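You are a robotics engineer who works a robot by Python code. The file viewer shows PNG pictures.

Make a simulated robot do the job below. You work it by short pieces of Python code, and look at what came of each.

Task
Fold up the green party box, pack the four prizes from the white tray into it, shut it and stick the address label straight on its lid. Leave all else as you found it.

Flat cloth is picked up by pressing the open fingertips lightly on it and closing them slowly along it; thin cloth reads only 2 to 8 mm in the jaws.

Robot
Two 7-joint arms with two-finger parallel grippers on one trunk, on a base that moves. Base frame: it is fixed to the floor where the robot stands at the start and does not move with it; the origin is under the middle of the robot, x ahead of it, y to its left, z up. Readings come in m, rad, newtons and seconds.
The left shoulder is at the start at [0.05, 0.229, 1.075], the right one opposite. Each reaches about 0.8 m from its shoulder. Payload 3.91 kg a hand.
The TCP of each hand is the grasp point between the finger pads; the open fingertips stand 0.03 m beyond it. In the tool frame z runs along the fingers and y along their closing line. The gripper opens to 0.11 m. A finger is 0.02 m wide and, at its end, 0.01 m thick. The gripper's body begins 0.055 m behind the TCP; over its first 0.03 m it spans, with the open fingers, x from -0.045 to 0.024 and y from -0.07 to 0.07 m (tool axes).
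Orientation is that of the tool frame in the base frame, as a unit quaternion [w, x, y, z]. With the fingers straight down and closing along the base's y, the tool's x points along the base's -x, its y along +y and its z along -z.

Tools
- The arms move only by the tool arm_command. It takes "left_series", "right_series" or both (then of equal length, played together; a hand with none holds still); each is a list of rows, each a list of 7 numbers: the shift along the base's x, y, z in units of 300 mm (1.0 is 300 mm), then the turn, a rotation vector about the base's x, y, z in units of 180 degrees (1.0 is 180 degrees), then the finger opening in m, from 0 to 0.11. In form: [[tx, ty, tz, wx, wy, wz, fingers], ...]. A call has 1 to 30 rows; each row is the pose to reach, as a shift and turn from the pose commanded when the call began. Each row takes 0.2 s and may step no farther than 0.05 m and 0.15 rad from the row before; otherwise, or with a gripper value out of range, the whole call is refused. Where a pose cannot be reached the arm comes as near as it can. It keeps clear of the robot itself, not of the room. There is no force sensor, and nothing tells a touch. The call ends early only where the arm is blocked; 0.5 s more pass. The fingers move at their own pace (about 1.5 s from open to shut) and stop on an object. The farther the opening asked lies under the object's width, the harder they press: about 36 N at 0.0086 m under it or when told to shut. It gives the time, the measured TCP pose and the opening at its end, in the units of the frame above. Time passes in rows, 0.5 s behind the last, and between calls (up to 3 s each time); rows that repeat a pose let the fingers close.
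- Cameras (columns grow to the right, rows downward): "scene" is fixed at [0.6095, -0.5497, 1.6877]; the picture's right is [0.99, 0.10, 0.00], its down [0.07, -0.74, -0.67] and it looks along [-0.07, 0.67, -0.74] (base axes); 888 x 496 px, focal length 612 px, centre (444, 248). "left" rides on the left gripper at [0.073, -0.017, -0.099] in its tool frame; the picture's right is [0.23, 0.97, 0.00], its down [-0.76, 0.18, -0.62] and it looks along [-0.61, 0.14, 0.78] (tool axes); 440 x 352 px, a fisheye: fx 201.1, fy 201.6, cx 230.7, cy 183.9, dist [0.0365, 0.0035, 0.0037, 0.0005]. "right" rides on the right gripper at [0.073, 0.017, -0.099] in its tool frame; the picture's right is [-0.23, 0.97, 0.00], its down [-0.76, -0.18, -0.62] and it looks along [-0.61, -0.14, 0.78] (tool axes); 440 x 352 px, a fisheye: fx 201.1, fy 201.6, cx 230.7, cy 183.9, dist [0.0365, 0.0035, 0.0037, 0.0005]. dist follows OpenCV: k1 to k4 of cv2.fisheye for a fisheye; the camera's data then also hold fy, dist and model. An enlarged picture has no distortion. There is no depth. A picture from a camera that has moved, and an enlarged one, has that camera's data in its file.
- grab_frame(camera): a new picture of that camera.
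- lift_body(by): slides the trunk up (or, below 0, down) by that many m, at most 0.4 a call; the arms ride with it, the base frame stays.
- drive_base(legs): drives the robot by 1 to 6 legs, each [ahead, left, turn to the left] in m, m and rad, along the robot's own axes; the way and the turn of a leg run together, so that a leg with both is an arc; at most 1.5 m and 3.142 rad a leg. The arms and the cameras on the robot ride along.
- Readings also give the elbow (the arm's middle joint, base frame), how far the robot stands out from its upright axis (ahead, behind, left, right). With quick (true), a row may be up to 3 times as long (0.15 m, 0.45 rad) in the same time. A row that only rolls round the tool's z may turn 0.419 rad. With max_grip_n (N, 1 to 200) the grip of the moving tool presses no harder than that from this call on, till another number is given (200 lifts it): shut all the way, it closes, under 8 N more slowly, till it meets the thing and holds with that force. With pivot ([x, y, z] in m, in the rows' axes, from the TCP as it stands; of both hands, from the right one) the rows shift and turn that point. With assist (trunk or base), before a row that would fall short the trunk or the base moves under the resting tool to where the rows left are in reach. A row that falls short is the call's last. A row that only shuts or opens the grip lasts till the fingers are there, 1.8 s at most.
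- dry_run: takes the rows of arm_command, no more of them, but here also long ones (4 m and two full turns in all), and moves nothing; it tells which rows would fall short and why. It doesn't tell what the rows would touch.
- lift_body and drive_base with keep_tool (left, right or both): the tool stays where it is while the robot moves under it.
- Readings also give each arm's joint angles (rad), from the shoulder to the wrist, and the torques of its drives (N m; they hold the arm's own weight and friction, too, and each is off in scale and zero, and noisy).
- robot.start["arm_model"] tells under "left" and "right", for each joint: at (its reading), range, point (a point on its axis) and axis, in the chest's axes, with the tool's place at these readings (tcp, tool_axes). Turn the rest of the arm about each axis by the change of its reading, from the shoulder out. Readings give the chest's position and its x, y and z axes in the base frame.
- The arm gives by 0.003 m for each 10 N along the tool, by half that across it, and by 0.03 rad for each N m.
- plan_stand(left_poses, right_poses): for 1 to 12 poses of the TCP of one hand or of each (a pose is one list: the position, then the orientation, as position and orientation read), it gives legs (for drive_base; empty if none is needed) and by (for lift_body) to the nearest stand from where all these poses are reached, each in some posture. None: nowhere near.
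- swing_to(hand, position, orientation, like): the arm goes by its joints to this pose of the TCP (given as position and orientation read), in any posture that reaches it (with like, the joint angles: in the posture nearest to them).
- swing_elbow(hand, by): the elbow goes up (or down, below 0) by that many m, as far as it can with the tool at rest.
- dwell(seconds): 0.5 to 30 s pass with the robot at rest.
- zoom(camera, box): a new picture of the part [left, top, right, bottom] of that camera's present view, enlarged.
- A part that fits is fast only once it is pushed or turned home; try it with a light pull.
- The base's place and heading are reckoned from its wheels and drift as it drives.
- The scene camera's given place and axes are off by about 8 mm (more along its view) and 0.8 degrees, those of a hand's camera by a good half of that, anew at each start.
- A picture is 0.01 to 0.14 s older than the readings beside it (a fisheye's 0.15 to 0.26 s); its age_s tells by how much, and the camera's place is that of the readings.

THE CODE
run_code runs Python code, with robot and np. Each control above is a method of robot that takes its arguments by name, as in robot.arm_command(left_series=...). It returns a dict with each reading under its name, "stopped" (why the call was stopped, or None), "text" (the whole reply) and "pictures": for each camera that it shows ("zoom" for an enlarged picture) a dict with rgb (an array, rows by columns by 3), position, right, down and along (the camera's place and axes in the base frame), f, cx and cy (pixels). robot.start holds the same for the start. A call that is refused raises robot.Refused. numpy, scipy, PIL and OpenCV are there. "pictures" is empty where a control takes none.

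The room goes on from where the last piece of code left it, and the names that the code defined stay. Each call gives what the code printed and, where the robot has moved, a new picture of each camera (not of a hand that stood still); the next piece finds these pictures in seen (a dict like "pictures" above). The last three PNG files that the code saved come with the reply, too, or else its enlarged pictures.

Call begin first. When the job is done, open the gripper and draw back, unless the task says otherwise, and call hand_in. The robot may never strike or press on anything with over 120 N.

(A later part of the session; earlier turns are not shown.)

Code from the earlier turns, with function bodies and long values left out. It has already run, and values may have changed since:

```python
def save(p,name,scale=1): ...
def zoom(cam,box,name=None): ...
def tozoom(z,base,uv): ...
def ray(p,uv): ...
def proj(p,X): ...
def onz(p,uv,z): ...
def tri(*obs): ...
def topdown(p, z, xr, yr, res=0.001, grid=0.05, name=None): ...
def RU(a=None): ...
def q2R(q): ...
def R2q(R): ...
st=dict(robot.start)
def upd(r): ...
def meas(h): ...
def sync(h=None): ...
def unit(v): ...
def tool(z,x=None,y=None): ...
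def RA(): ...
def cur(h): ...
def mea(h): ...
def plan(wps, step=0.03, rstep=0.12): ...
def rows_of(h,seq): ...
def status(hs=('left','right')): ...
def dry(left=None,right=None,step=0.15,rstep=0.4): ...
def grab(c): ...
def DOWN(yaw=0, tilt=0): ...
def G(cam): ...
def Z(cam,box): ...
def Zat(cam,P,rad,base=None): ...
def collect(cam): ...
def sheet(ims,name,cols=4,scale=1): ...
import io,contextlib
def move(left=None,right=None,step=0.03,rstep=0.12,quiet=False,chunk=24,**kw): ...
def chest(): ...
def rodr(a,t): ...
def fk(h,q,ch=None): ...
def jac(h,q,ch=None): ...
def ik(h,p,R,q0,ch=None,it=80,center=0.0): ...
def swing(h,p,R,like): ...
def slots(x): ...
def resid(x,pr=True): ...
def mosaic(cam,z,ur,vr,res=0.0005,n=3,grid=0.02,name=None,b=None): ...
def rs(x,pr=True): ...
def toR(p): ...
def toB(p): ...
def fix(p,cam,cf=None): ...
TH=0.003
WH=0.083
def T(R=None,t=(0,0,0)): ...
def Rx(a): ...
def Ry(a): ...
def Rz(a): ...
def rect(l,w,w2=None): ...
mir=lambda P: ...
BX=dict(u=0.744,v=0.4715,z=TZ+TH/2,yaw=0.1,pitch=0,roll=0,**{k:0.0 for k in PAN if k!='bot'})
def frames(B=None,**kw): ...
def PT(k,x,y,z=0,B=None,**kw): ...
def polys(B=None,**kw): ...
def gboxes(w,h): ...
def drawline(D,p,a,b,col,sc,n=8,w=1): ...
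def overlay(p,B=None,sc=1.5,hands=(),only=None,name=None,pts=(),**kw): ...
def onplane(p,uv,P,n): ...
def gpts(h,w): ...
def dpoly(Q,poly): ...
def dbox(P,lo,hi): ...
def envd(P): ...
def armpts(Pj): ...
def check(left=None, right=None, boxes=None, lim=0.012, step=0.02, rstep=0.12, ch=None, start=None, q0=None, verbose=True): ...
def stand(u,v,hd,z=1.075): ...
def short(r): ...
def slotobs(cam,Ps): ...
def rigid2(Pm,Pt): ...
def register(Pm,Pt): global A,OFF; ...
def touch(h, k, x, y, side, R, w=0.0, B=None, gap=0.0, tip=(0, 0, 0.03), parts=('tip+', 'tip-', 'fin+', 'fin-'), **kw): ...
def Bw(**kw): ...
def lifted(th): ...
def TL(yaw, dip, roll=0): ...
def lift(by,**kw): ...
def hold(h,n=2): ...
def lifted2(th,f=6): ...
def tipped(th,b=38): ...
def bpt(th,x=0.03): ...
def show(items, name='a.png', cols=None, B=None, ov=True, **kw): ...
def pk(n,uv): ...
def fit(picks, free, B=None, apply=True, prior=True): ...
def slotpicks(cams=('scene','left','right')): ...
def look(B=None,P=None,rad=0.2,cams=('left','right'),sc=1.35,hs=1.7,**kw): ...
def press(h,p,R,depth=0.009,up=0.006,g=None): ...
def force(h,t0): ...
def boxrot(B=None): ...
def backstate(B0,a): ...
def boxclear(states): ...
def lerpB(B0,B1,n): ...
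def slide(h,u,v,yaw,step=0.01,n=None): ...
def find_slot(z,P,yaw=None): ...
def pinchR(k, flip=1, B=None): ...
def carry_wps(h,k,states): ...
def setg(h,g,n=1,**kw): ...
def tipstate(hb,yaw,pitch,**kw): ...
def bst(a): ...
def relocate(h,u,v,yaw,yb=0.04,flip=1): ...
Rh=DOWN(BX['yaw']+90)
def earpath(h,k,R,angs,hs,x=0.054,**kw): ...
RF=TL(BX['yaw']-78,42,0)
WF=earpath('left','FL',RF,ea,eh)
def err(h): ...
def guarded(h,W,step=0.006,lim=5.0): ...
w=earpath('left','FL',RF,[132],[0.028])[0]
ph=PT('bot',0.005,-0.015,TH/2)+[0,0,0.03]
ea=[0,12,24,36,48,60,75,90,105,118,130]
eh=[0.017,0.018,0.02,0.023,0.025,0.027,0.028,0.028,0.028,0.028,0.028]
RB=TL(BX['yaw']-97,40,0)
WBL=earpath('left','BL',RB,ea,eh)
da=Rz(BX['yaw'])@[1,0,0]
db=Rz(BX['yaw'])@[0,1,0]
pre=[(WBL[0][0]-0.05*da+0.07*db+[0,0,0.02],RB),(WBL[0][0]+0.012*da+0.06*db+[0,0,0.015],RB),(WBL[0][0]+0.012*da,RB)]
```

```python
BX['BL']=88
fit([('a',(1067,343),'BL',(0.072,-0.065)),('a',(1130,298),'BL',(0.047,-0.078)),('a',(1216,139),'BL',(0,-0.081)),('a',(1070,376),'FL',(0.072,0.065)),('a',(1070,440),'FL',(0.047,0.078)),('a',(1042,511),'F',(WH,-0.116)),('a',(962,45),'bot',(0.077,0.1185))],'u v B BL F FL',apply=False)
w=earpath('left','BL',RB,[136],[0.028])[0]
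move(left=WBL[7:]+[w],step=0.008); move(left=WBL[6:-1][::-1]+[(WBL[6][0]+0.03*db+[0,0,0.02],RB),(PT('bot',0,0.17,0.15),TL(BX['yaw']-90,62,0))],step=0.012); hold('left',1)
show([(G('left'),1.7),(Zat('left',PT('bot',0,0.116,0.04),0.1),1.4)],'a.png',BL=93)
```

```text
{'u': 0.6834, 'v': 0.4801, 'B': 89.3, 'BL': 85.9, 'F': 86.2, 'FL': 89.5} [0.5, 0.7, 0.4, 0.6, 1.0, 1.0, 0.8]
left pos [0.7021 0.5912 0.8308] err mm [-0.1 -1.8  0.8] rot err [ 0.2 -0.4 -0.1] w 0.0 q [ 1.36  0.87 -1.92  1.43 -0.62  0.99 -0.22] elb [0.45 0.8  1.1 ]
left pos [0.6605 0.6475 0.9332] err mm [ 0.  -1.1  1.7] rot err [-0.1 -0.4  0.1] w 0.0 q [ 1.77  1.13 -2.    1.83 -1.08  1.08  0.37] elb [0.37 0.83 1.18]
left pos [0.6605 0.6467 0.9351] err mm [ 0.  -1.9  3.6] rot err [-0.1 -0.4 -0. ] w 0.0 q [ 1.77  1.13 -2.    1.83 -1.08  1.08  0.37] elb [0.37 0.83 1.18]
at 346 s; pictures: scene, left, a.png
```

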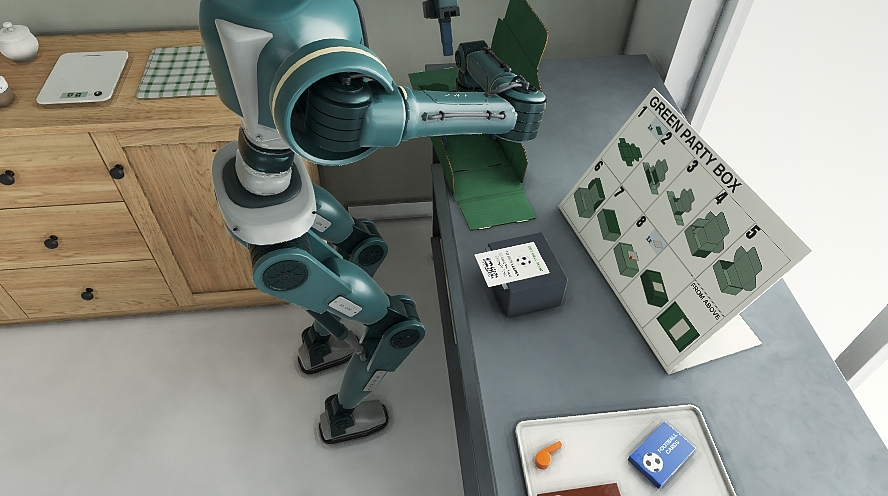

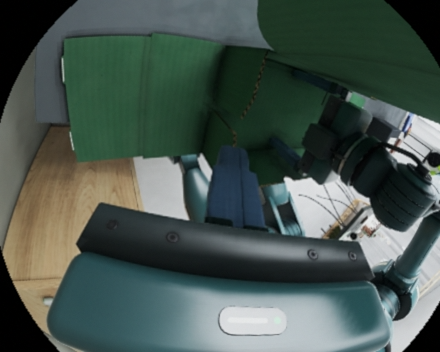

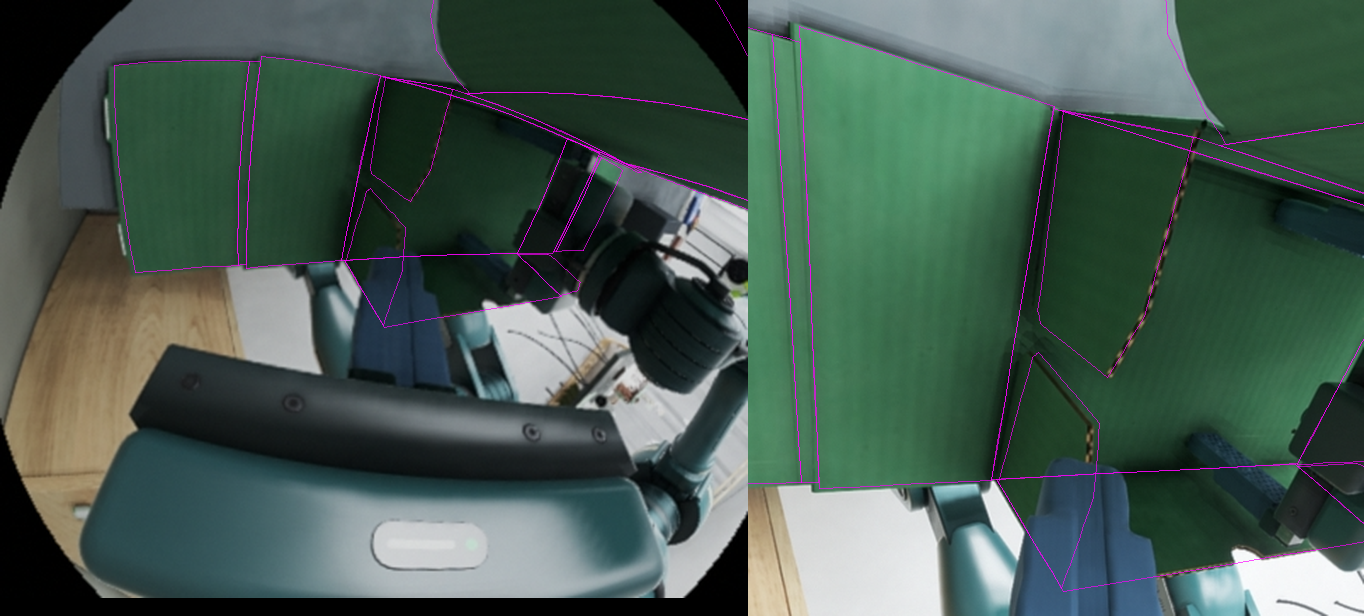

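```python
BX.update(u=0.6838,v=0.4801,B=87,F=86,FL=91,BL=92,DL=-20)
ph=PT('bot',0.002,-0.04,TH/2)+[0,0,0.03]; press('right',ph,Rh,0.011,g=0.10)
sa=[0,10,20,32,45,60,75,85,91]
for roll,y0,y1,d0,d1 in [(0,-35,-70,35,30),(0,-30,-60,30,20),(0,-45,-80,30,25)]:
    Rs=[TL(BX['yaw']+y0+(y1-y0)*a/91,d0+(d1-d0)*a/91,roll) for a in sa]
    WS=[(touch('left','SL',0.062,0.06-0.02*a/91,-1,R,SL=a),R) for a,R in zip(sa,Rs)]
    p0=WS[0][0]; pre=[([0.56,0.70,0.90],TL(-60,50,roll)),(p0+[-0.045,0.03,0.07],Rs[0]),(p0+[-0.04,0.025,-0.008],Rs[0]),(p0+[0,0,-0.008],Rs[0])]
    print(roll,y0,y1); res,n_=check(left=pre+WS,boxes=[BX]*4+[Bw(SL=a) for a in sa],lim=0.01); r=dry(left=pre+WS)
```

```text
right pos [0.6917 0.439  0.8135] err mm [ 0.3 -1.8 11.5] rot err [-0.  -0.   0.2] w 0.0999 q [ 1.31  0.13 -1.76  1.54  1.31 -1.35  0.02] elb [0.72 0.15 1.07]
force [ 1.5 -6.2 30.5]
0 -35 -70
L.fin+-IL -1@5; L.fin+-SL -1@8; L.fin+-TL -1@8; L.body-IL -0@8; L.tip+-SL -0@8; R.tip+-bot 0@0; R.tip--bot 0@0; L.tip+-FL 2@12; L.tip+-TL 2@8; L.car+-IL 3@7; L.tip--SL 5@12; L.tip+-IL 6@8; L.tip--FL 7@12; R.car--B 7@0; R.car--lid 8@0; R.fin--B 8@0; R.body-B 9@0; L.tip+-table 10@6; R.body-lid 10@0
left end q [ 0.77  1.36 -1.37  1.89 -0.6   0.66 -0.14]
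every row is in reach
0 -30 -60
L.fin+-SL -0@8; L.fin+-TL -0@8; L.tip+-SL -0@11; L.fin+-IL 0@5; R.tip+-bot 0@0; R.tip--bot 0@0; L.body-IL 1@8; L.tip+-FL 2@12; L.tip--SL 3@12; L.tip--FL 5@12; L.tip+-TL 5@8; R.car--B 7@0; R.car--lid 8@0; R.fin--B 8@0; L.tip+-IL 9@8; R.body-B 9@0; R.body-lid 10@0
left end q [ 0.54  1.39 -1.28  1.91 -0.11  0.54 -0.6 ]
every row is in reach
0 -45 -80
L.fin+-IL -1@5; L.body-IL -1@8; L.fin+-TL -1@4; L.tip+-SL -0@10; L.fin+-SL 0@4; R.tip+-bot 0@0; R.tip--bot 0@0; L.tip+-FL 2@12; L.car+-IL 3@7; L.tip--SL 4@12; L.tip+-TL 5@8; L.tip--FL 6@12; R.car--B 7@0; L.tip+-IL 7@8; R.car--lid 8@0; R.fin--B 8@0; R.body-B 9@0; R.body-lid 10@0
left end q [ 0.69  1.26 -1.24  1.73 -0.57  0.92 -0.26]
every row is in reach
at 349 s; pictures: scene, right
```

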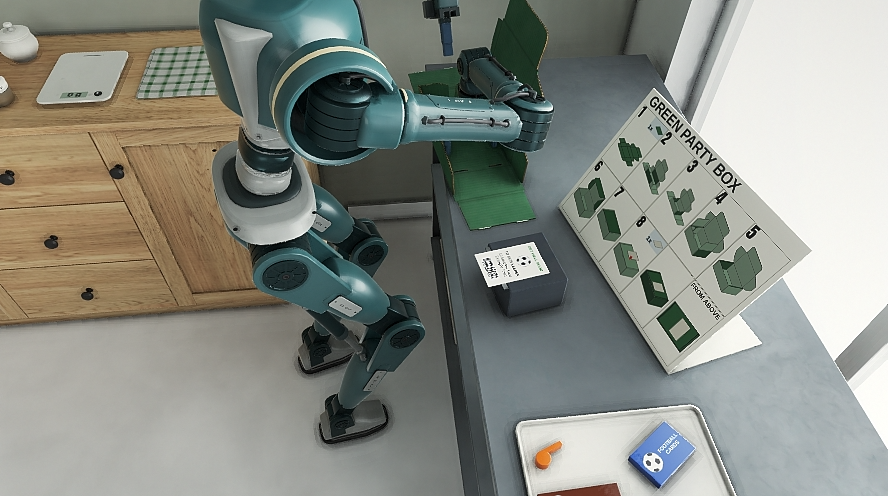

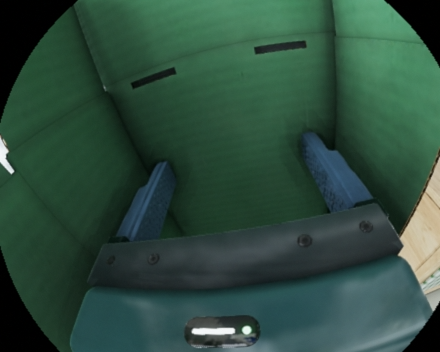

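```python
sa=[0,10,20,32,45,60,72,82,88]; roll,y0,y1,d0,d1=0,-30,-60,28,20
Rs=[TL(BX['yaw']+y0+(y1-y0)*a/91,d0+(d1-d0)*a/91,roll) for a in sa]
WS=[(touch('left','SL',0.058,0.06-0.02*a/91,-1,R,SL=a),R) for a,R in zip(sa,Rs)]
p0=WS[0][0]; pre=[([0.56,0.70,0.90],TL(-60,50,roll)),(p0+[-0.045,0.03,0.07],Rs[0]),(p0+[-0.04,0.025,-0.008],Rs[0]),(p0+[0,0,-0.008],Rs[0])]
res,n_=check(left=pre+WS,boxes=[BX]*4+[Bw(SL=a) for a in sa],lim=0.01)
move(left=pre[:3],step=0.02); move(left=pre[3:],step=0.01); move(left=WS[:6],step=0.007)
ok=guarded('left',WS[6:])
look(cams=('left',),rad=0.2,SL=88,hs=2)
```

```text
L.tip+-SL -0@10; L.fin+-SL -0@8; L.body-IL 0@8; R.tip+-bot 0@0; R.tip--bot 0@0; L.fin+-TL 1@8; L.fin+-IL 2@5; L.tip--SL 3@12; L.tip+-FL 5@12; R.car--B 7@0; L.tip+-TL 7@8; L.tip--FL 8@12; R.car--lid 8@0; R.fin--B 8@0; R.body-B 9@0; R.body-lid 10@0
left end q [ 0.54  1.39 -1.29  1.9  -0.08  0.53 -0.64]
left pos [0.5357 0.6781 0.7569] err mm [ 0.8 -3.1  2.9] rot err [ 0.1 -0.1 -0.2] w 0.0 q [-0.68  0.47  0.3   1.92 -1.48  0.75  0.2 ] elb [0.12 0.63 0.93]
left pos [0.5743 0.6564 0.7566] err mm [-0.6  0.2  2.6] rot err [ 0.1 -0.1 -0.2] w 0.0 q [-0.57  0.48  0.18  1.93 -1.64  0.68  0.35] elb [0.14 0.63 0.91]
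left pos [0.5937 0.6499 0.8352] err mm [-0.5 -0.2 -1. ] rot err [ 0.2 -0.1  0. ] w 0.0 q [-0.44  0.65  0.22  1.96 -1.37  0.99  0.28] elb [0.17 0.69 0.92]
1.7 3.1 2.5
at 363 s; pictures: scene, left, a.png, b.png
```

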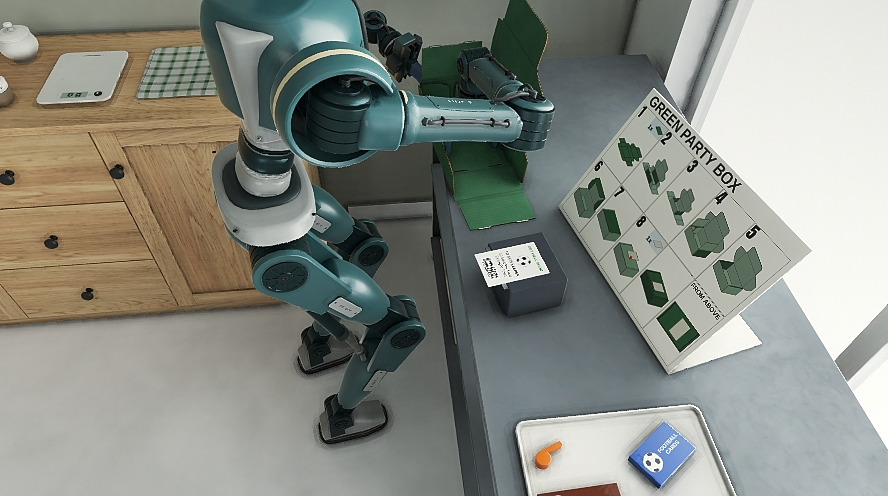

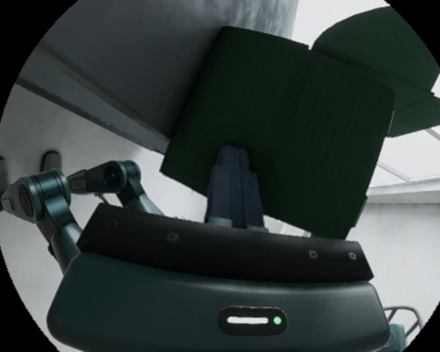

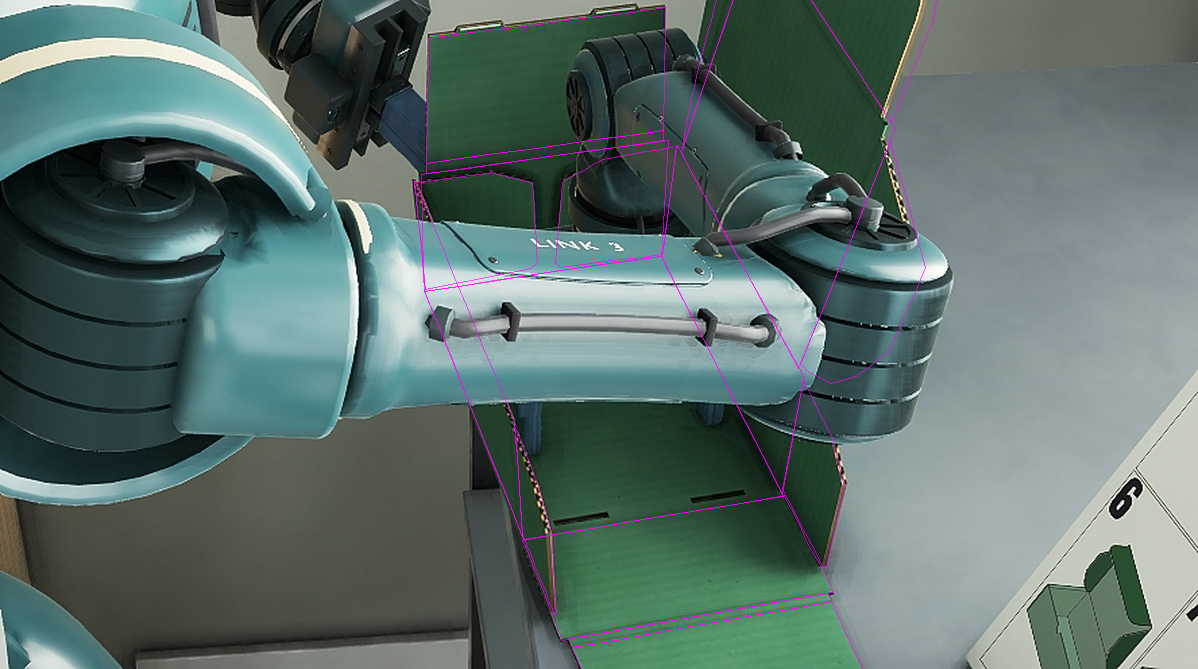

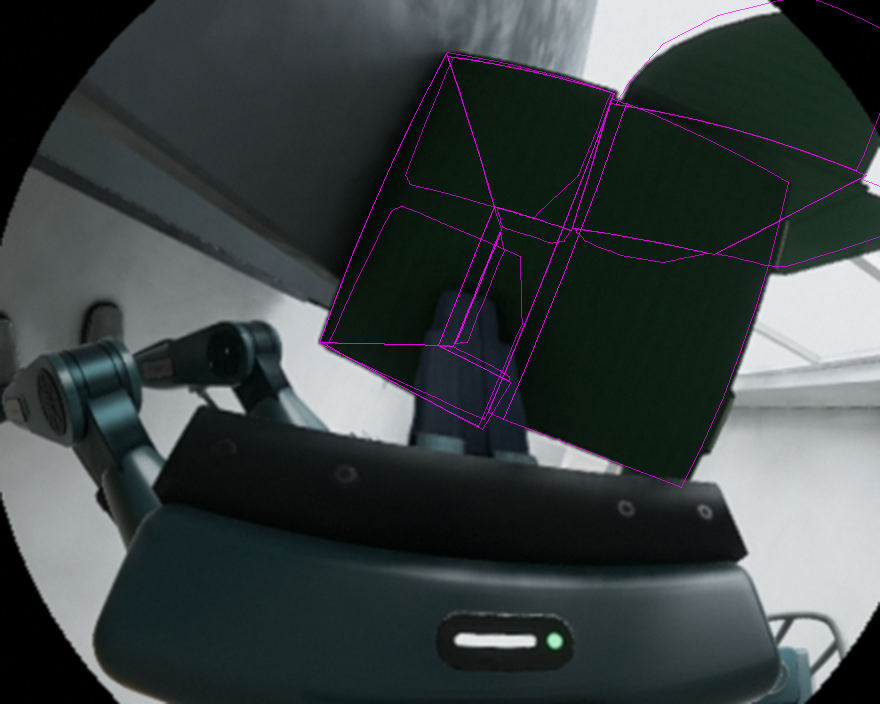

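```python
move(left=WS[4:-1][::-1],step=0.012)
p,R=cur('left'); move(left=[(p+[-0.04,0.04,0.0],R),(p+[-0.05,0.08,0.08],TL(-45,35,0))],step=0.02)
r=robot.swing_elbow(hand='left',by=0.15); upd(r); sync('left'); status(['left'])
W=[([0.54,0.76,1.02],TL(-70,60,0)),([0.52,0.73,1.06],DOWN(-130,10))]
r=dry(left=W)
if 'every row' in r['text']: move(left=W)
hold('left',1)
look(cams=('left',),rad=0,SL=53,hs=2)
```

```text
left pos [0.5895 0.6576 0.826 ] err mm [ 1.4 -1.   2.6] rot err [ 0. -0.  0.] w 0.0 q [-0.49  0.64  0.24  1.97 -1.41  0.92  0.31] elb [0.16 0.68 0.92]
left pos [0.5383 0.7372 0.9062] err mm [ 0.2 -1.4  2.8] rot err [ 0.1 -0.3  0.1] w 0.0 q [-0.63  0.9   0.61  1.98 -1.23  1.22  0.37] elb [0.15 0.74 1.  ]
left pos [0.5386 0.7376 0.9059] err mm [0. 0. 0.] rot err [0. 0. 0.] w 0.0 q [-1.16  1.21  0.81  1.98 -0.85  0.87  0.14] elb [0.15 0.79 1.1 ]
every row is in reach
left pos [0.5209 0.7309 1.0605] err mm [0.9 0.9 0.5] rot err [0.4 0.2 0.4] w 0.0 q [-0.77  1.67  1.06  2.09 -1.2   1.84  1.27] elb [0.26 0.84 1.18]
left pos [0.5208 0.731  1.0603] err mm [0.8 1.  0.3] rot err [0.3 0.3 0.3] w 0.0 q [-0.78  1.67  1.06  2.09 -1.2   1.84  1.26] elb [0.26 0.84 1.18]
at 372 s; pictures: scene, left, b.png
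```

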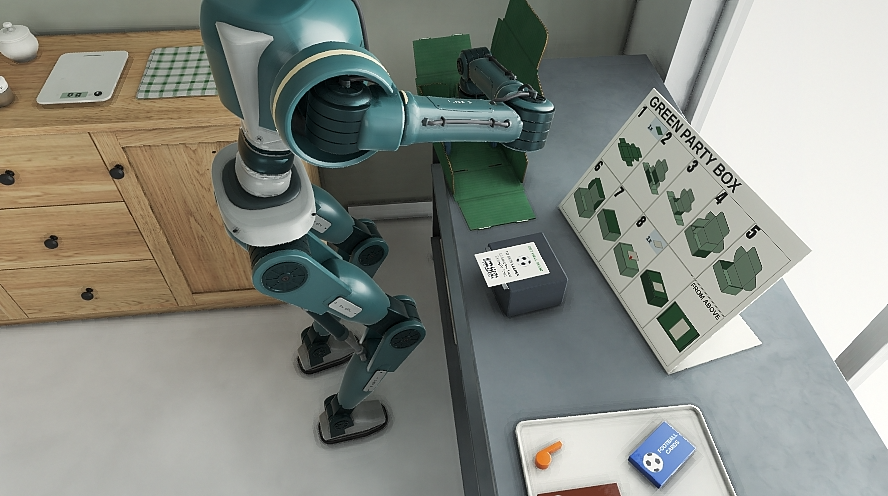

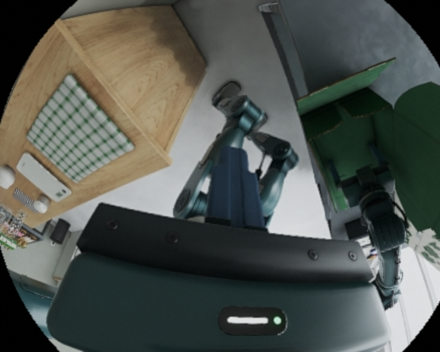

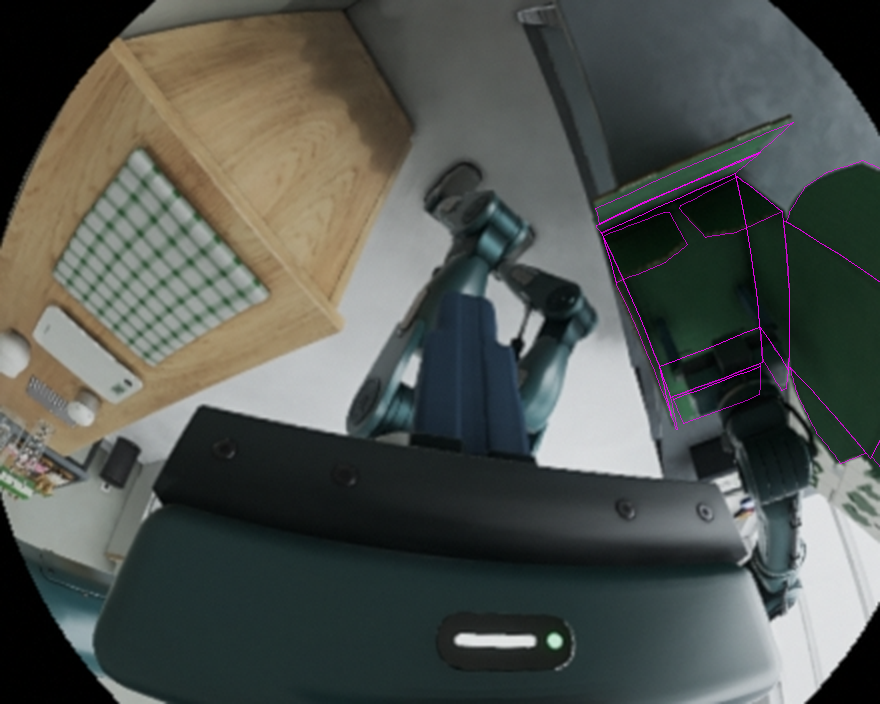

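```python
BX['SL']=51
q,e,P=ik('left',[0.55,0.72,1.05],DOWN(-60,5),[1.9,1.4,-1.7,2.0,1.8,-1.7,-0.2],center=0.2); print(q,e)
r=swing('left',[0.55,0.72,1.05],DOWN(-60,5),q)
def rollst(side,s,phi,B=None):
    return dict(B or BX,**{'S'+side:s,'T'+side:phi/2,'I'+side:phi/2})
rs=[(51,0),(63,9),(76,19),(89,32),(90,50),(90,70),(90,90),(90,105)]
dips=[20,20,22,28,38,48,58,62]
Rs=[TL(BX['yaw']-75,d,180) for d in dips]
WI=[(touch('left','IL',0.056,0.01,-1,R,B=rollst('L',*s)),R) for s,R in zip(rs,Rs)]
nI=frames()['IL'][:3,2]
pre=[([0.60,0.76,0.98],TL(BX['yaw']-75,55,180)),(WI[0][0]+0.06*db+[-0.01,0,0.03],Rs[0]),(WI[0][0]-0.012*nI,Rs[0])]
res,n_=check(left=pre+WI,boxes=[BX]*3+[rollst('L',*s) for s in rs],lim=0.012); r=dry(left=pre+WI)
```

```text
[ 1.7445  1.4658 -1.4441  2.1506  1.8064 -1.7393 -0.6037] 3.964174478265642e-07
left pos [0.5487 0.7208 1.05  ] err mm [0. 0. 0.] rot err [0. 0. 0.] w 0.0 q [-1.18  1.68  1.5   2.15  1.83 -1.74 -0.61] elb [0.27 0.84 1.17]
[]
L.tip--IL -0@5; L.tip+-IL -0@8; R.tip+-bot 0@0; R.tip--bot 0@0; R.car--B 7@0; R.car--lid 8@0; R.fin--B 8@0; L.fin--IL 9@3; R.body-B 9@0; R.body-lid 10@0; R.car+-F 12@0; H.- 22@10
left wp1 ik err 0.031 q [-1.15  1.78  0.68  1.42  2.86 -1.27 -0.42]
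left wp1 ik err 0.090 q [-1.15  1.83  0.69  1.33  2.86 -1.34 -0.54]
left wp6 ik err 0.037 q [-1.15  1.92  0.72  1.95  2.86 -0.65 -0.23]
left end q [-1.06  2.38  0.59  2.06  2.04 -0.45  0.9 ]
left hand would fall short: row 6, 7, 8, 9, 10, 11 (row 6: joint 1, 5 at its end (1 is at the shoulder); short by 0.014 m and 0.14 rad; another posture of the arm reaches the last pose; with assist the robot looks for a place from which the rows are in reach)
at 379 s; pictures: scene, left
```

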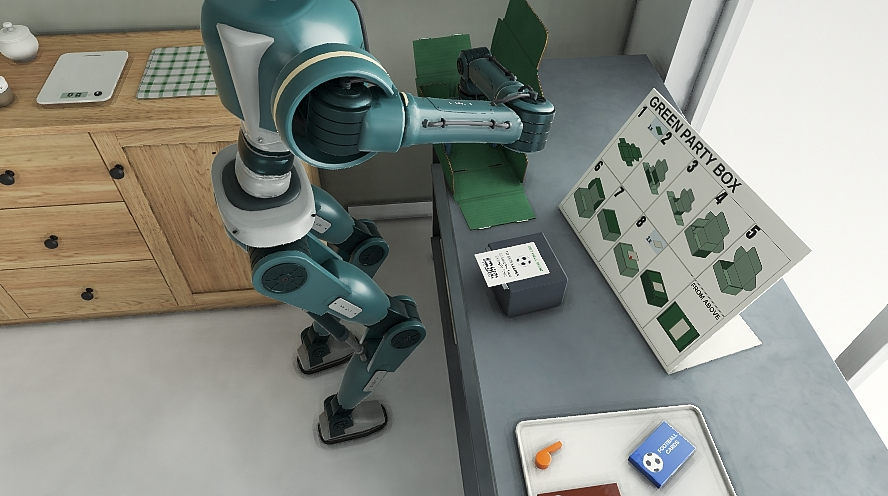

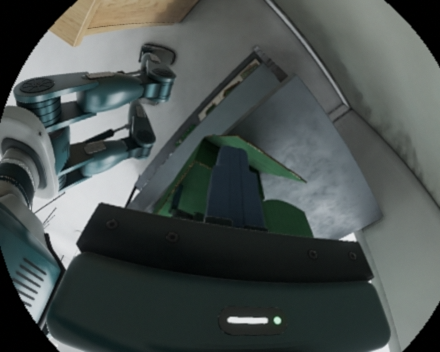

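```python
q,e,P=ik('left',[0.56,0.70,1.05],DOWN(-60,5),[1.9,1.4,-1.7,2.0,1.8,-1.7,-0.2],center=0.2); print(q,e)
r=swing('left',[0.56,0.70,1.05],DOWN(-60,5),q)
```

```text
[ 1.8007  1.4059 -1.4868  2.1621  1.8267 -1.7318 -0.5304] 3.4916293882856477e-07
left pos [0.56   0.7001 1.0523] err mm [0. 0. 0.] rot err [0. 0. 0.] w 0.0 q [-1.18  1.74  1.51  2.15  1.86 -1.73 -0.53] elb [0.29 0.84 1.17]
[]
at 386 s; pictures: scene, left
```

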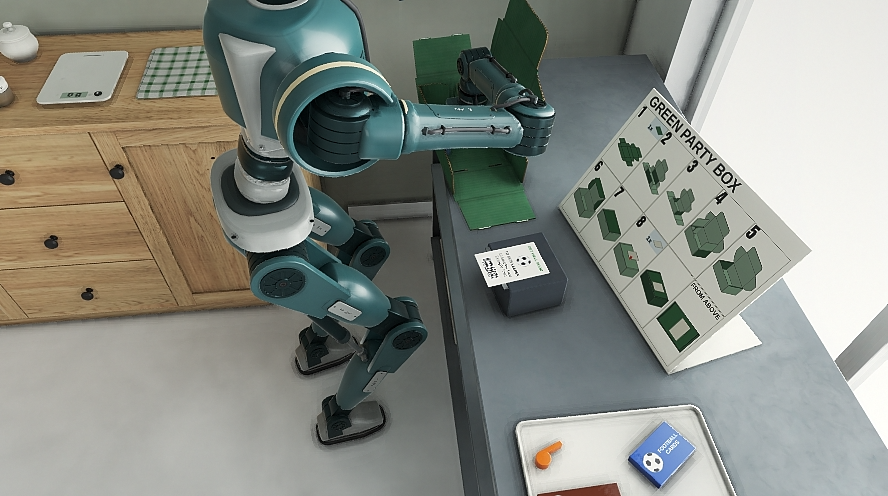

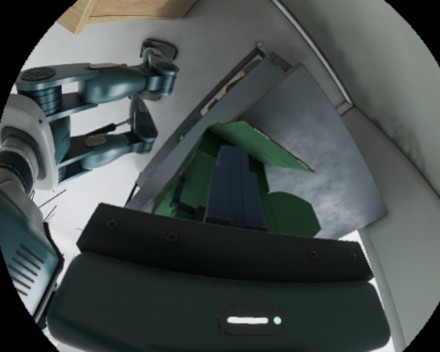

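```python
print(r['text']); status(); print(chest())
look(cams=('right',),rad=0.2)
```

```text
t: 385.6
left_position: [0.4042, 0.799, 1.0523]
left_orientation: [0.04, 0.407, 0.913, -0.017]
left_grip_width: 0.0
left_joint angles: [-1.176, 1.742, 1.506, 2.155, 1.855, -1.726, -0.532]
left_joint torques: [5.75, 2.49, 3.81, -0.49, 0.21, -0.08, -0.09]
left_elbow: [0.1104, 0.8777, 1.1659]
right_position: [0.5874, 0.5717, 0.8135]
right_orientation: [0.0, 0.821, -0.57, 0.0]
right_grip_width: 0.0998
right_joint angles: [1.344, 0.14, -1.747, 1.573, 1.34, -1.367, 0.035]
right_joint torques: [4.47, -0.95, -0.63, -0.33, -0.3, 1.45, -0.07]
right_elbow: [0.6817, 0.2945, 1.0675]
trunk travel left (down, up): [-0.361, 0.142]
robot x, y, heading: [0.252, 0.3563, 0.486]
stands out: [0.463, 0.295, 0.594, 0.309]
chest position: [0.2536, 0.3531, 1.1411]
chest axes: [[0.8841, 0.4672, 0.0011], [-0.4672, 0.8841, 0.0002], [-0.0009, -0.0007, 1.0]]
left pos [0.56   0.7001 1.0523] err mm [0. 0. 0.] rot err [0. 0. 0.] w 0.0 q [-1.18  1.74  1.51  2.15  1.86 -1.73 -0.53] elb [0.29 0.84 1.17]
right pos [0.6916 0.4395 0.8135] err mm [ 0.1 -1.3 11.5] rot err [-0.  -0.   0.2] w 0.0998 q [ 1.34  0.14 -1.75  1.57  1.34 -1.37  0.04] elb [0.73 0.15 1.07]
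(array([0.3194, 0.2956, 1.1411]), array([[ 0.9624, -0.2717, -0.001 ],
       [ 0.2717,  0.9624, -0.0005],
       [ 0.0011,  0.0002,  1.    ]]))
at 386 s; pictures: a.png, b.png
```

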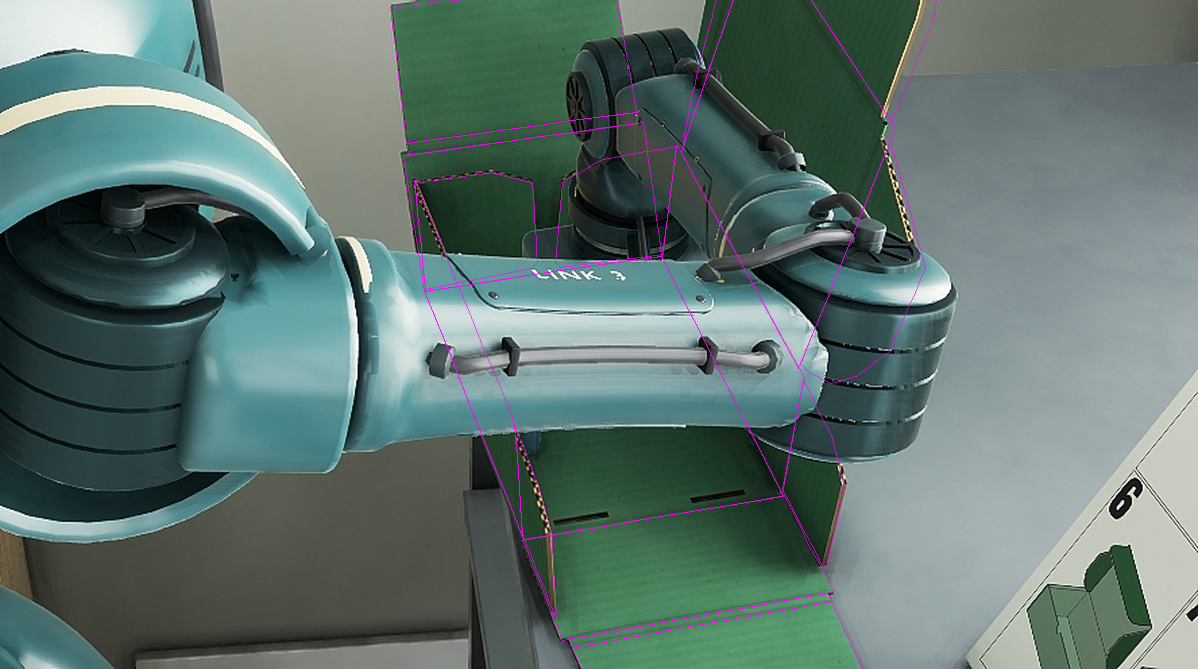

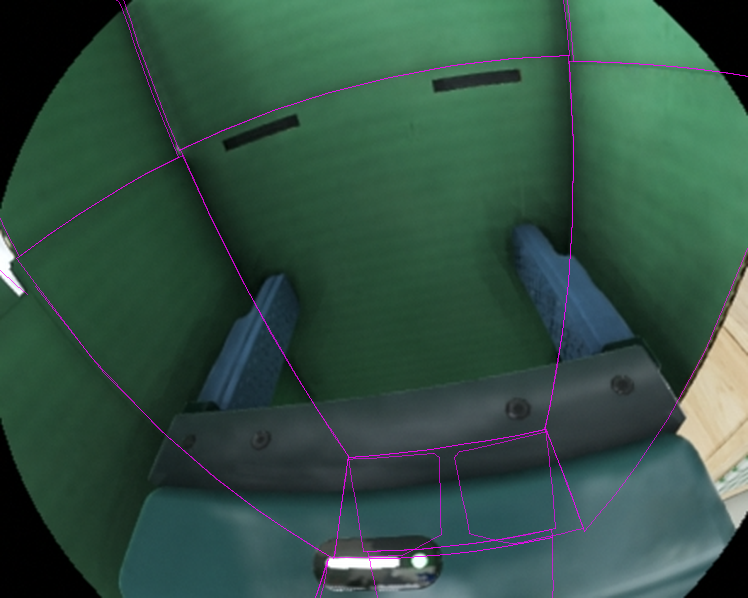

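```python
def trymove(**kw):
    ex={k:kw.pop(k) for k in ('step','rstep') if k in kw}
    with contextlib.redirect_stdout(io.StringIO()): r=dry(**kw)
    if 'every row' in r['text']: move(**kw,**ex); return True
    print(r['text']); return False
def elbow(h,by): r=robot.swing_elbow(hand=h,by=by); upd(r); sync(h); status([h])
trymove(left=[([0.52,0.76,0.97],DOWN(-60,5)),([0.46,0.79,0.92],DOWN(-60,0))])
elbow('left',-0.10)
```

```text
left pos [0.4618 0.7901 0.9167] err mm [ 1.8  0.1 -3.3] rot err [-0.1 -0.1  0.1] w 0.0 q [-0.9   1.22  0.92  2.23  1.4  -1.7  -0.96] elb [0.16 0.8  1.07]
left pos [0.4621 0.79   0.9169] err mm [0. 0. 0.] rot err [0. 0. 0.] w 0.0 q [-0.44  1.01  0.65  2.22  1.24 -1.98 -1.03] elb [0.18 0.78 0.99]
at 389 s; pictures: scene, left
```

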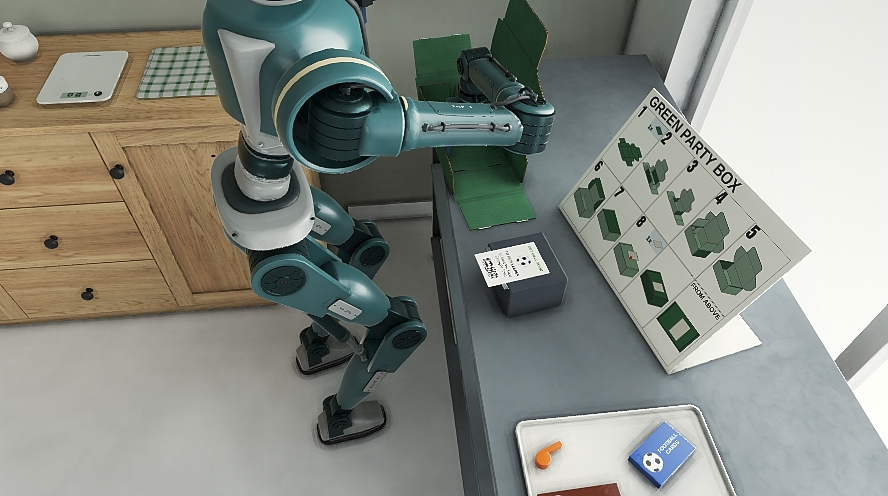

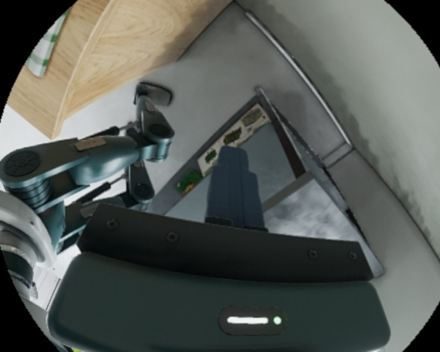

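```python
W=[([0.54,0.81,0.87],DOWN(-60,10)),([0.62,0.81,0.87],DOWN(-60,10))]
res,n_=check(left=W,lim=0.03)
trymove(left=W,step=0.02)
```

```text
R.tip+-bot 0@0; R.tip--bot 0@0; R.car--B 7@0; R.car--lid 8@0; R.fin--B 8@0; R.body-B 9@0; R.body-lid 10@0; R.car+-F 12@0; R.fin+-F 13@0; R.tip--B 14@0; R.body-F 15@0; R.fin+-bot 16@0; R.fin--bot 16@0; R.tip+-F 18@0; R.fin--lid 22@0
left end q [ 0.57  1.21 -0.58  1.68  1.42 -1.53 -1.02]
left pos [0.6192 0.809  0.8712] err mm [-0.8 -1.   1.2] rot err [0.2 0.2 0.1] w 0.0 q [ 0.42  1.08 -0.31  1.69  1.29 -1.68 -1.05] elb [0.31 0.81 1.01]
at 391 s; pictures: scene, left
```

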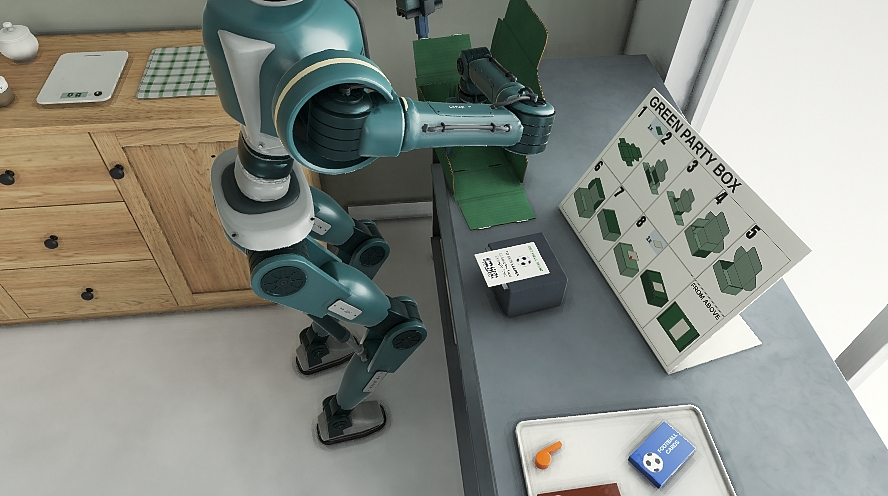

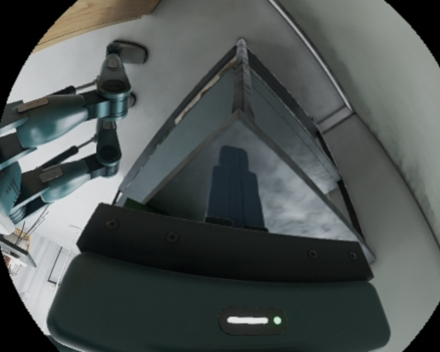

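```python
elbow('left',0.04)
dips=[25,25,27,32,40,50,58,62]
Rs=[TL(BX['yaw']-85,d,180) for d in dips]
WI=[(touch('left','IL',0.056,0.01,-1,R,B=rollst('L',*s)),R) for s,R in zip(rs,Rs)]
pre=[([0.63,0.80,0.90],TL(BX['yaw']-85,65,180)),(WI[0][0]+0.05*db+[0,0,0.01],Rs[0]),(WI[0][0]-0.012*nI,Rs[0])]
res,n_=check(left=pre+WI,boxes=[BX]*3+[rollst('L',*s) for s in rs],lim=0.012); r=dry(left=pre+WI)
```

```text
left pos [0.6188 0.8092 0.8714] err mm [0. 0. 0.] rot err [0. 0. 0.] w 0.0 q [ 0.55  1.2  -0.55  1.69  1.4  -1.55 -1.02] elb [0.3  0.83 1.04]
L.tip--IL -0@6; L.tip+-IL -0@8; R.tip+-bot 0@0; R.tip--bot 0@0; R.car--B 7@0; R.car--lid 8@0; R.fin--B 8@0; L.fin--IL 8@3; R.body-B 9@0; R.body-lid 10@0; R.car+-F 12@0; H.- 23@10
left end q [ 0.84  0.92 -0.96  2.    1.5  -1.36  0.86]
every row is in reach
at 392 s; pictures: scene
```

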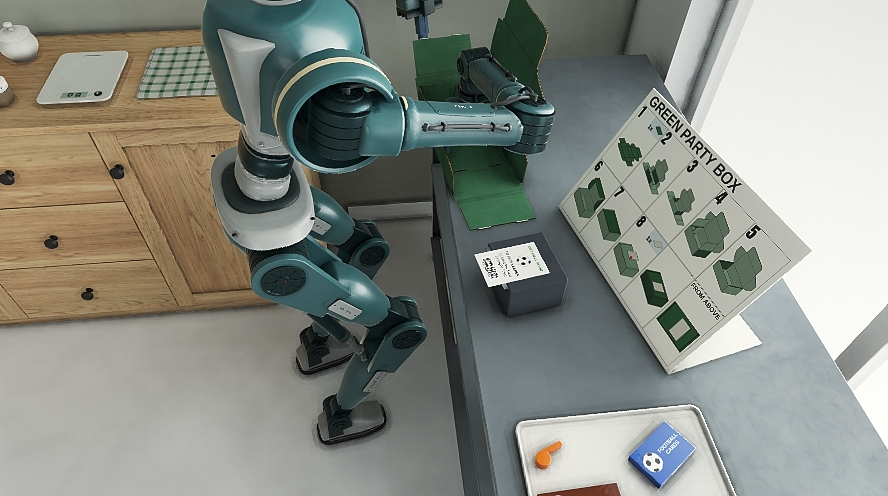

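```python
move(left=pre,step=0.02); move(left=WI[:3],step=0.008)
ok=guarded('left',WI[3:6],step=0.008)
look(B=rollst('L',90,70),cams=('left',),rad=0.16,P=PT('bot',0,0.08,0.08),hs=2)
```

```text
left pos [0.6337 0.7276 0.8927] err mm [-1.8 -3.4  0. ] rot err [ 0.1 -0.5  0.2] w 0.0 q [ 0.34  0.98 -0.27  1.38  2.14 -1.62 -0.02] elb [0.31 0.8  0.98]
left pos [0.6466 0.645  0.9382] err mm [-1.4  1.5 -0.3] rot err [-0.5 -0.2  0.3] w 0.0 q [ 0.34  0.99 -0.3   1.72  2.11 -1.42  0.26] elb [0.31 0.8  0.98]
4.0 3.3 3.7
at 403 s; pictures: scene, left, a.png, b.png
```

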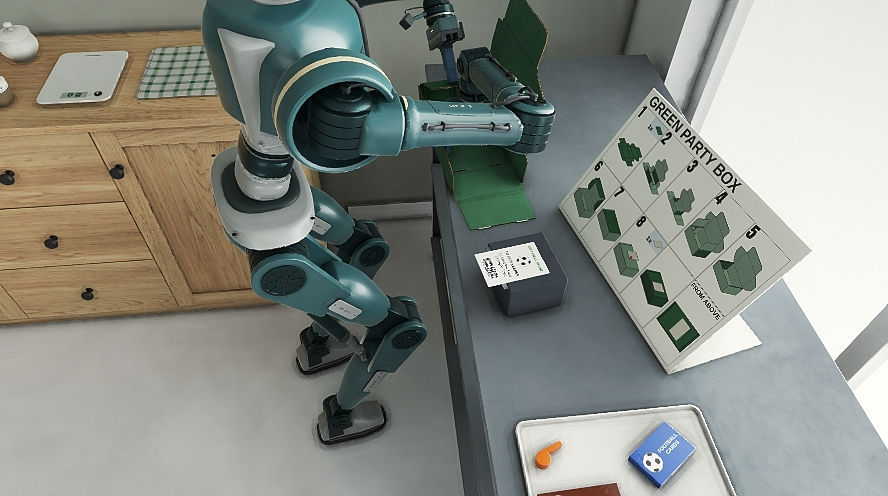

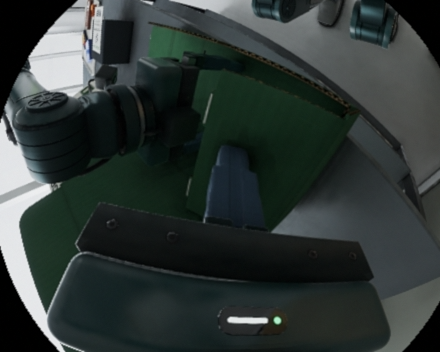

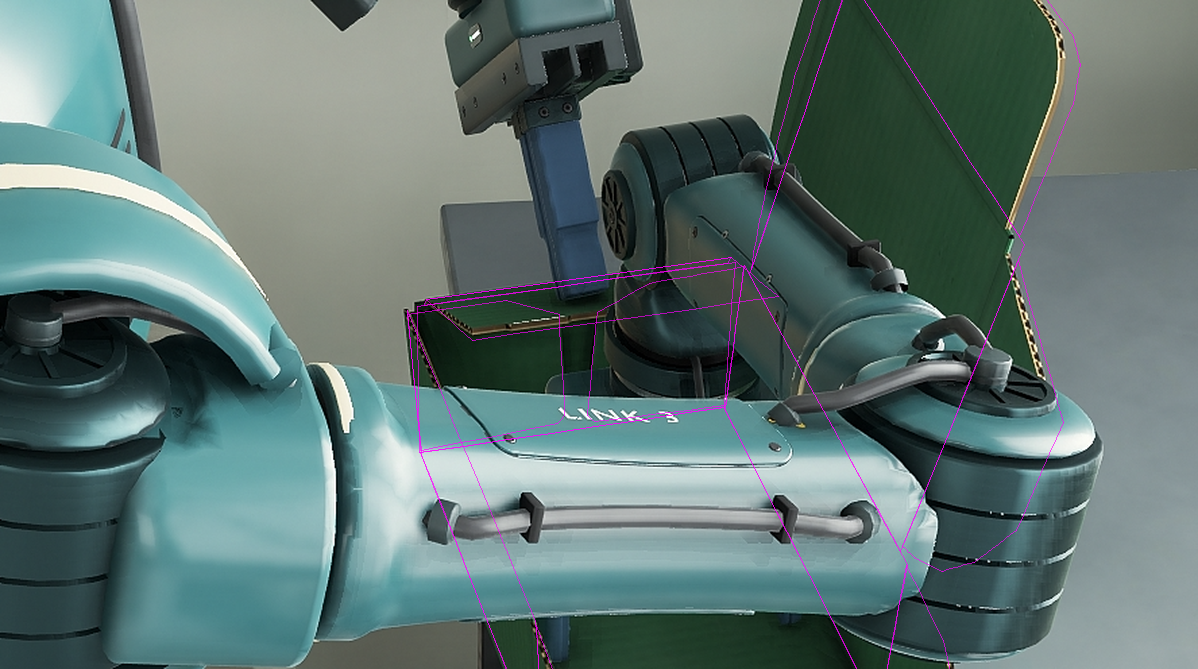

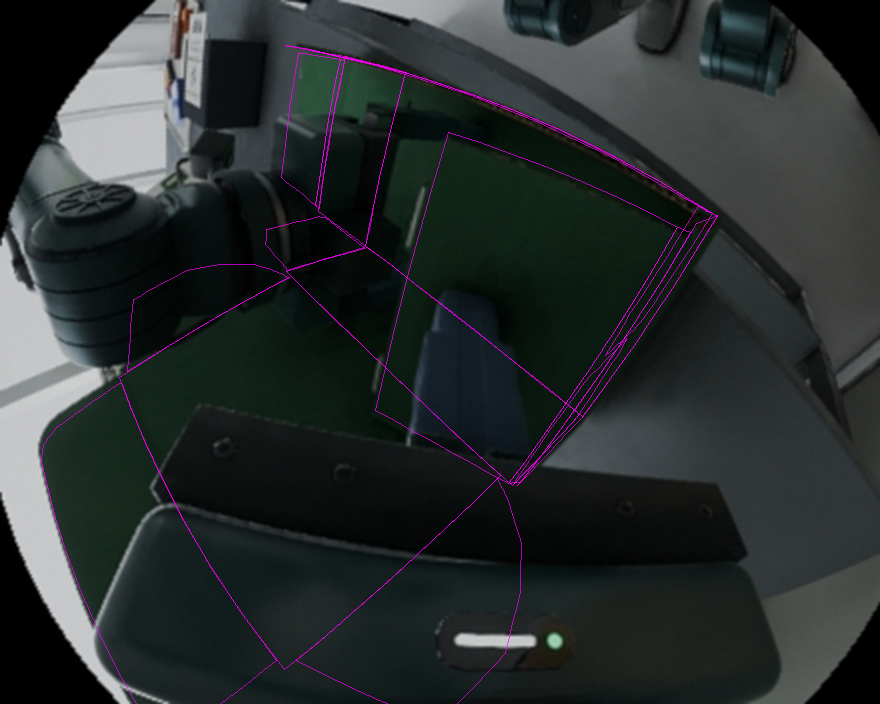

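```python
def rollpose(h,side,phi,dip,yawrel,w=None,gap=0.0,x=0.053,s=90,y=0.0):
    sg=1 if side=='L' else -1
    R=TL(BX['yaw']-sg*yawrel,dip,180 if side=='L' else 0); B=rollst(side,s,phi)
    fi='-' if side=='L' else '+'; si=-1 if fi=='-' else 1
    Fs=frames(B)['S'+side]; ww=0.03 if w is None else w
    for it in range(1 if w is not None else 3):
        p=touch(h,'I'+side,x,y,-1,R,w=round(ww,3),B=B,tip=(0,si*(round(ww,3)/2),0.03),parts=('tip'+fi,'fin'+fi))
        if w is None:
            pad=p+R.apply([0,si*round(ww,3)/2,0.03]); dvec=R.apply([0,-si,0]); n=-Fs[:3,2]
            ww=((Fs[:3,3]+n*(TH/2+gap)-pad)@n)/(dvec@n)
            p=pad+dvec*ww/2-R.apply([0,0,0.03])
    return (p,R,float(ww))
seq=[(74,58,87,0.006,None),(79,66,88,0.022,None),(84,74,89,0.045,None),(88,80,90,0.07,None),(96,80,90,None,0.010),(108,80,90,None,0.004),(120,83,90,None,0.001),(132,86,90,None,0),(144,88,90,None,0),(155,90,90,None,0),(165,90,90,None,0),(173,90,90,None,0)]
WRo=[rollpose('left','L',ph_,dip,yr,w,gap or 0) for ph_,dip,yr,w,gap in seq]
for s_,w_ in zip(seq,WRo): print(s_[0],np.round(np.linalg.inv(frames()['bot'])[:3]@np.r_[w_[0],1],4),round(w_[2],4))
BX.update(rollst('L',90,70))
res,n_=check(left=WRo,boxes=[rollst('L',90,s_[0]) for s_ in seq],lim=0.012); r=dry(left=WRo)
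```

```text
74 [-0.001   0.0822  0.1281] 0.006
79 [-0.0008  0.0846  0.1225] 0.022
84 [-0.0005  0.0912  0.1174] 0.045
88 [-0.      0.1004  0.1144] 0.07
96 [0.     0.1004 0.1065] 0.0706
108 [0.     0.0982 0.0957] 0.063
120 [0.     0.0971 0.0872] 0.0556
132 [0.     0.098  0.0792] 0.0484
144 [0.     0.1008 0.0719] 0.0405
155 [-0.      0.104   0.0666] 0.0321
165 [-0.      0.1082  0.0626] 0.0236
173 [0.     0.1118 0.0605] 0.0164
L.tip+-IL -1@0; L.tip+-TL -1@2; L.fin+-SL -0@11; L.tip+-SL -0@11; L.tip--IL -0@11; L.fin+-TL -0@9; R.tip+-bot 0@0; R.tip--bot 0@0; L.fin--IL 3@11; L.tip+-FL 3@11; L.fin+-FL 4@11; L.tip+-BL 5@11; L.fin+-BL 5@11; L.fin--TL 6@11; R.car--B 7@0; L.fin+-IL 7@11; L.tip--BL 8@11; L.fin--BL 8@11; R.car--lid 8@0; R.fin--B 8@0; R.body-B 9@0; L.tip--FL 9@11; L.fin--FL 9@11; R.body-lid 10@0; R.car+-F 12@0; H.- 22@8
left end q [ 1.28  0.83 -1.58  1.91  1.31 -1.43  0.96]
every row is in reach
at 403 s; pictures: scene
```

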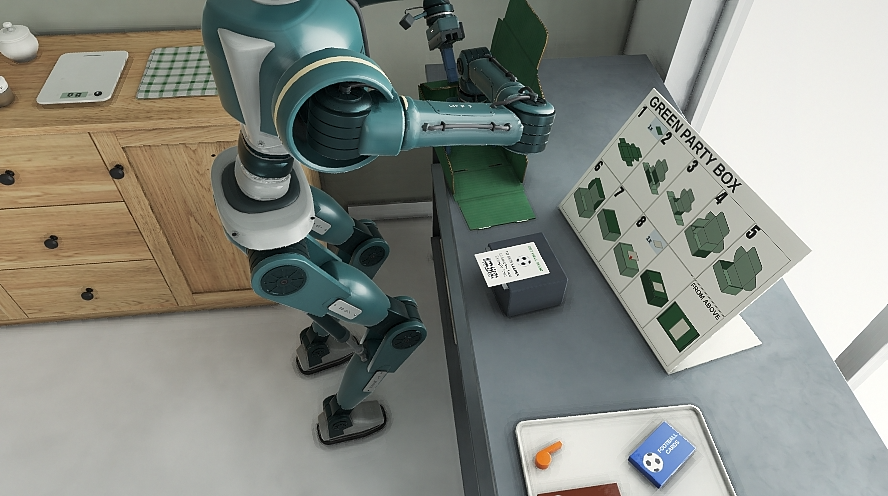

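```python
seq=[(76,66,87,0.0,None),(80,78,88,0.012,None),(83,84,89,0.035,None),(86,87,90,0.055,None),(89,86,90,0.074,None),(98,82,90,None,0.010),(108,81,90,None,0.004),(120,83,90,None,0.0015),(132,86,90,None,0.001),(144,88,90,None,0.0005),(155,90,90,None,0),(165,90,90,None,0),(173,90,90,None,0)]
WRo=[rollpose('left','L',ph_,dip,yr,w,gap or 0) for ph_,dip,yr,w,gap in seq]
res,n_=check(left=WRo[:8],boxes=[rollst('L',90,s_[0]) for s_ in seq[:8]],lim=0.005)
def stepg(h,w,step=0.008,armfirst=True):
    if armfirst: move(**{h:[(w[0],w[1],None),(None,None,None),(None,None,w[2]),(None,None,w[2])]},step=step,quiet=True)
    else: move(**{h:[w]},step=step,quiet=True)
    print(round(err(h),1),st[h+'_grip_width'],round(w[2],4),end=' | ')
if res.get(('hands','',''),(1,))[0]>0.008:
    for w in WRo[:5]: stepg('left',w,armfirst=False)
    for w in WRo[5:7]: stepg('left',w)
    look(B=rollst('L',90,108),cams=('left',),rad=0.16,P=PT('bot',0,0.08,0.08),hs=2)
```

```text
L.tip+-IL -1@1; L.tip--IL -0@7; R.tip+-bot 0@0; R.tip--bot 0@0; L.tip+-SL 1@7; L.tip+-TL 2@3; H.- 5@1; L.fin+-SL 5@7; L.fin+-TL 5@7
left end q [ 1.3   0.86 -1.52  1.94  1.43 -1.39  0.93]
at 403 s; pictures: none, as the robot has not moved
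```

```python
seq=[(77,65,87,0.004,None),(82,76,88,0.026,None),(85,83,89,0.05,None),(88,86,90,0.066,None),(90,86,90,0.074,None),(98,82,90,None,0.010),(108,81,90,None,0.004),(120,83,90,None,0.0015),(132,86,90,None,0.001),(144,88,90,None,0.0005),(155,90,90,None,0),(165,90,90,None,0),(173,90,90,None,0)]
WRo=[rollpose('left','L',ph_,dip,yr,w,gap or 0,x=0.051) for ph_,dip,yr,w,gap in seq]
res,n_=check(left=WRo[:8],boxes=[rollst('L',90,s_[0]) for s_ in seq[:8]],lim=0.005)
if res.get(('hands','',''),(1,))[0]>0.008:
    for w in WRo[:5]: stepg('left',w,armfirst=False)
    for w in WRo[5:7]: stepg('left',w)
    look(B=rollst('L',90,108),cams=('left',),rad=0.16,P=PT('bot',0,0.08,0.08),hs=2)
```

```text
L.tip+-IL -1@0; L.tip+-TL -1@2; L.tip--IL -0@7; R.tip+-bot 0@0; R.tip--bot 0@0; L.tip+-SL 1@7; L.fin+-SL 5@7; L.fin+-TL 5@7; H.- 16@1
left end q [ 1.3   0.87 -1.52  1.94  1.43 -1.39  0.93]
2.7 0.0037 0.004 | 4.2 0.0258 0.026 | 2.6 0.0496 0.05 | 3.1 0.0657 0.066 | 2.9 0.0737 0.074 | 5.8 0.0682 0.0682 | 14.1 0.0615 0.0609 |
at 410 s; pictures: scene, left, a.png, b.png
```

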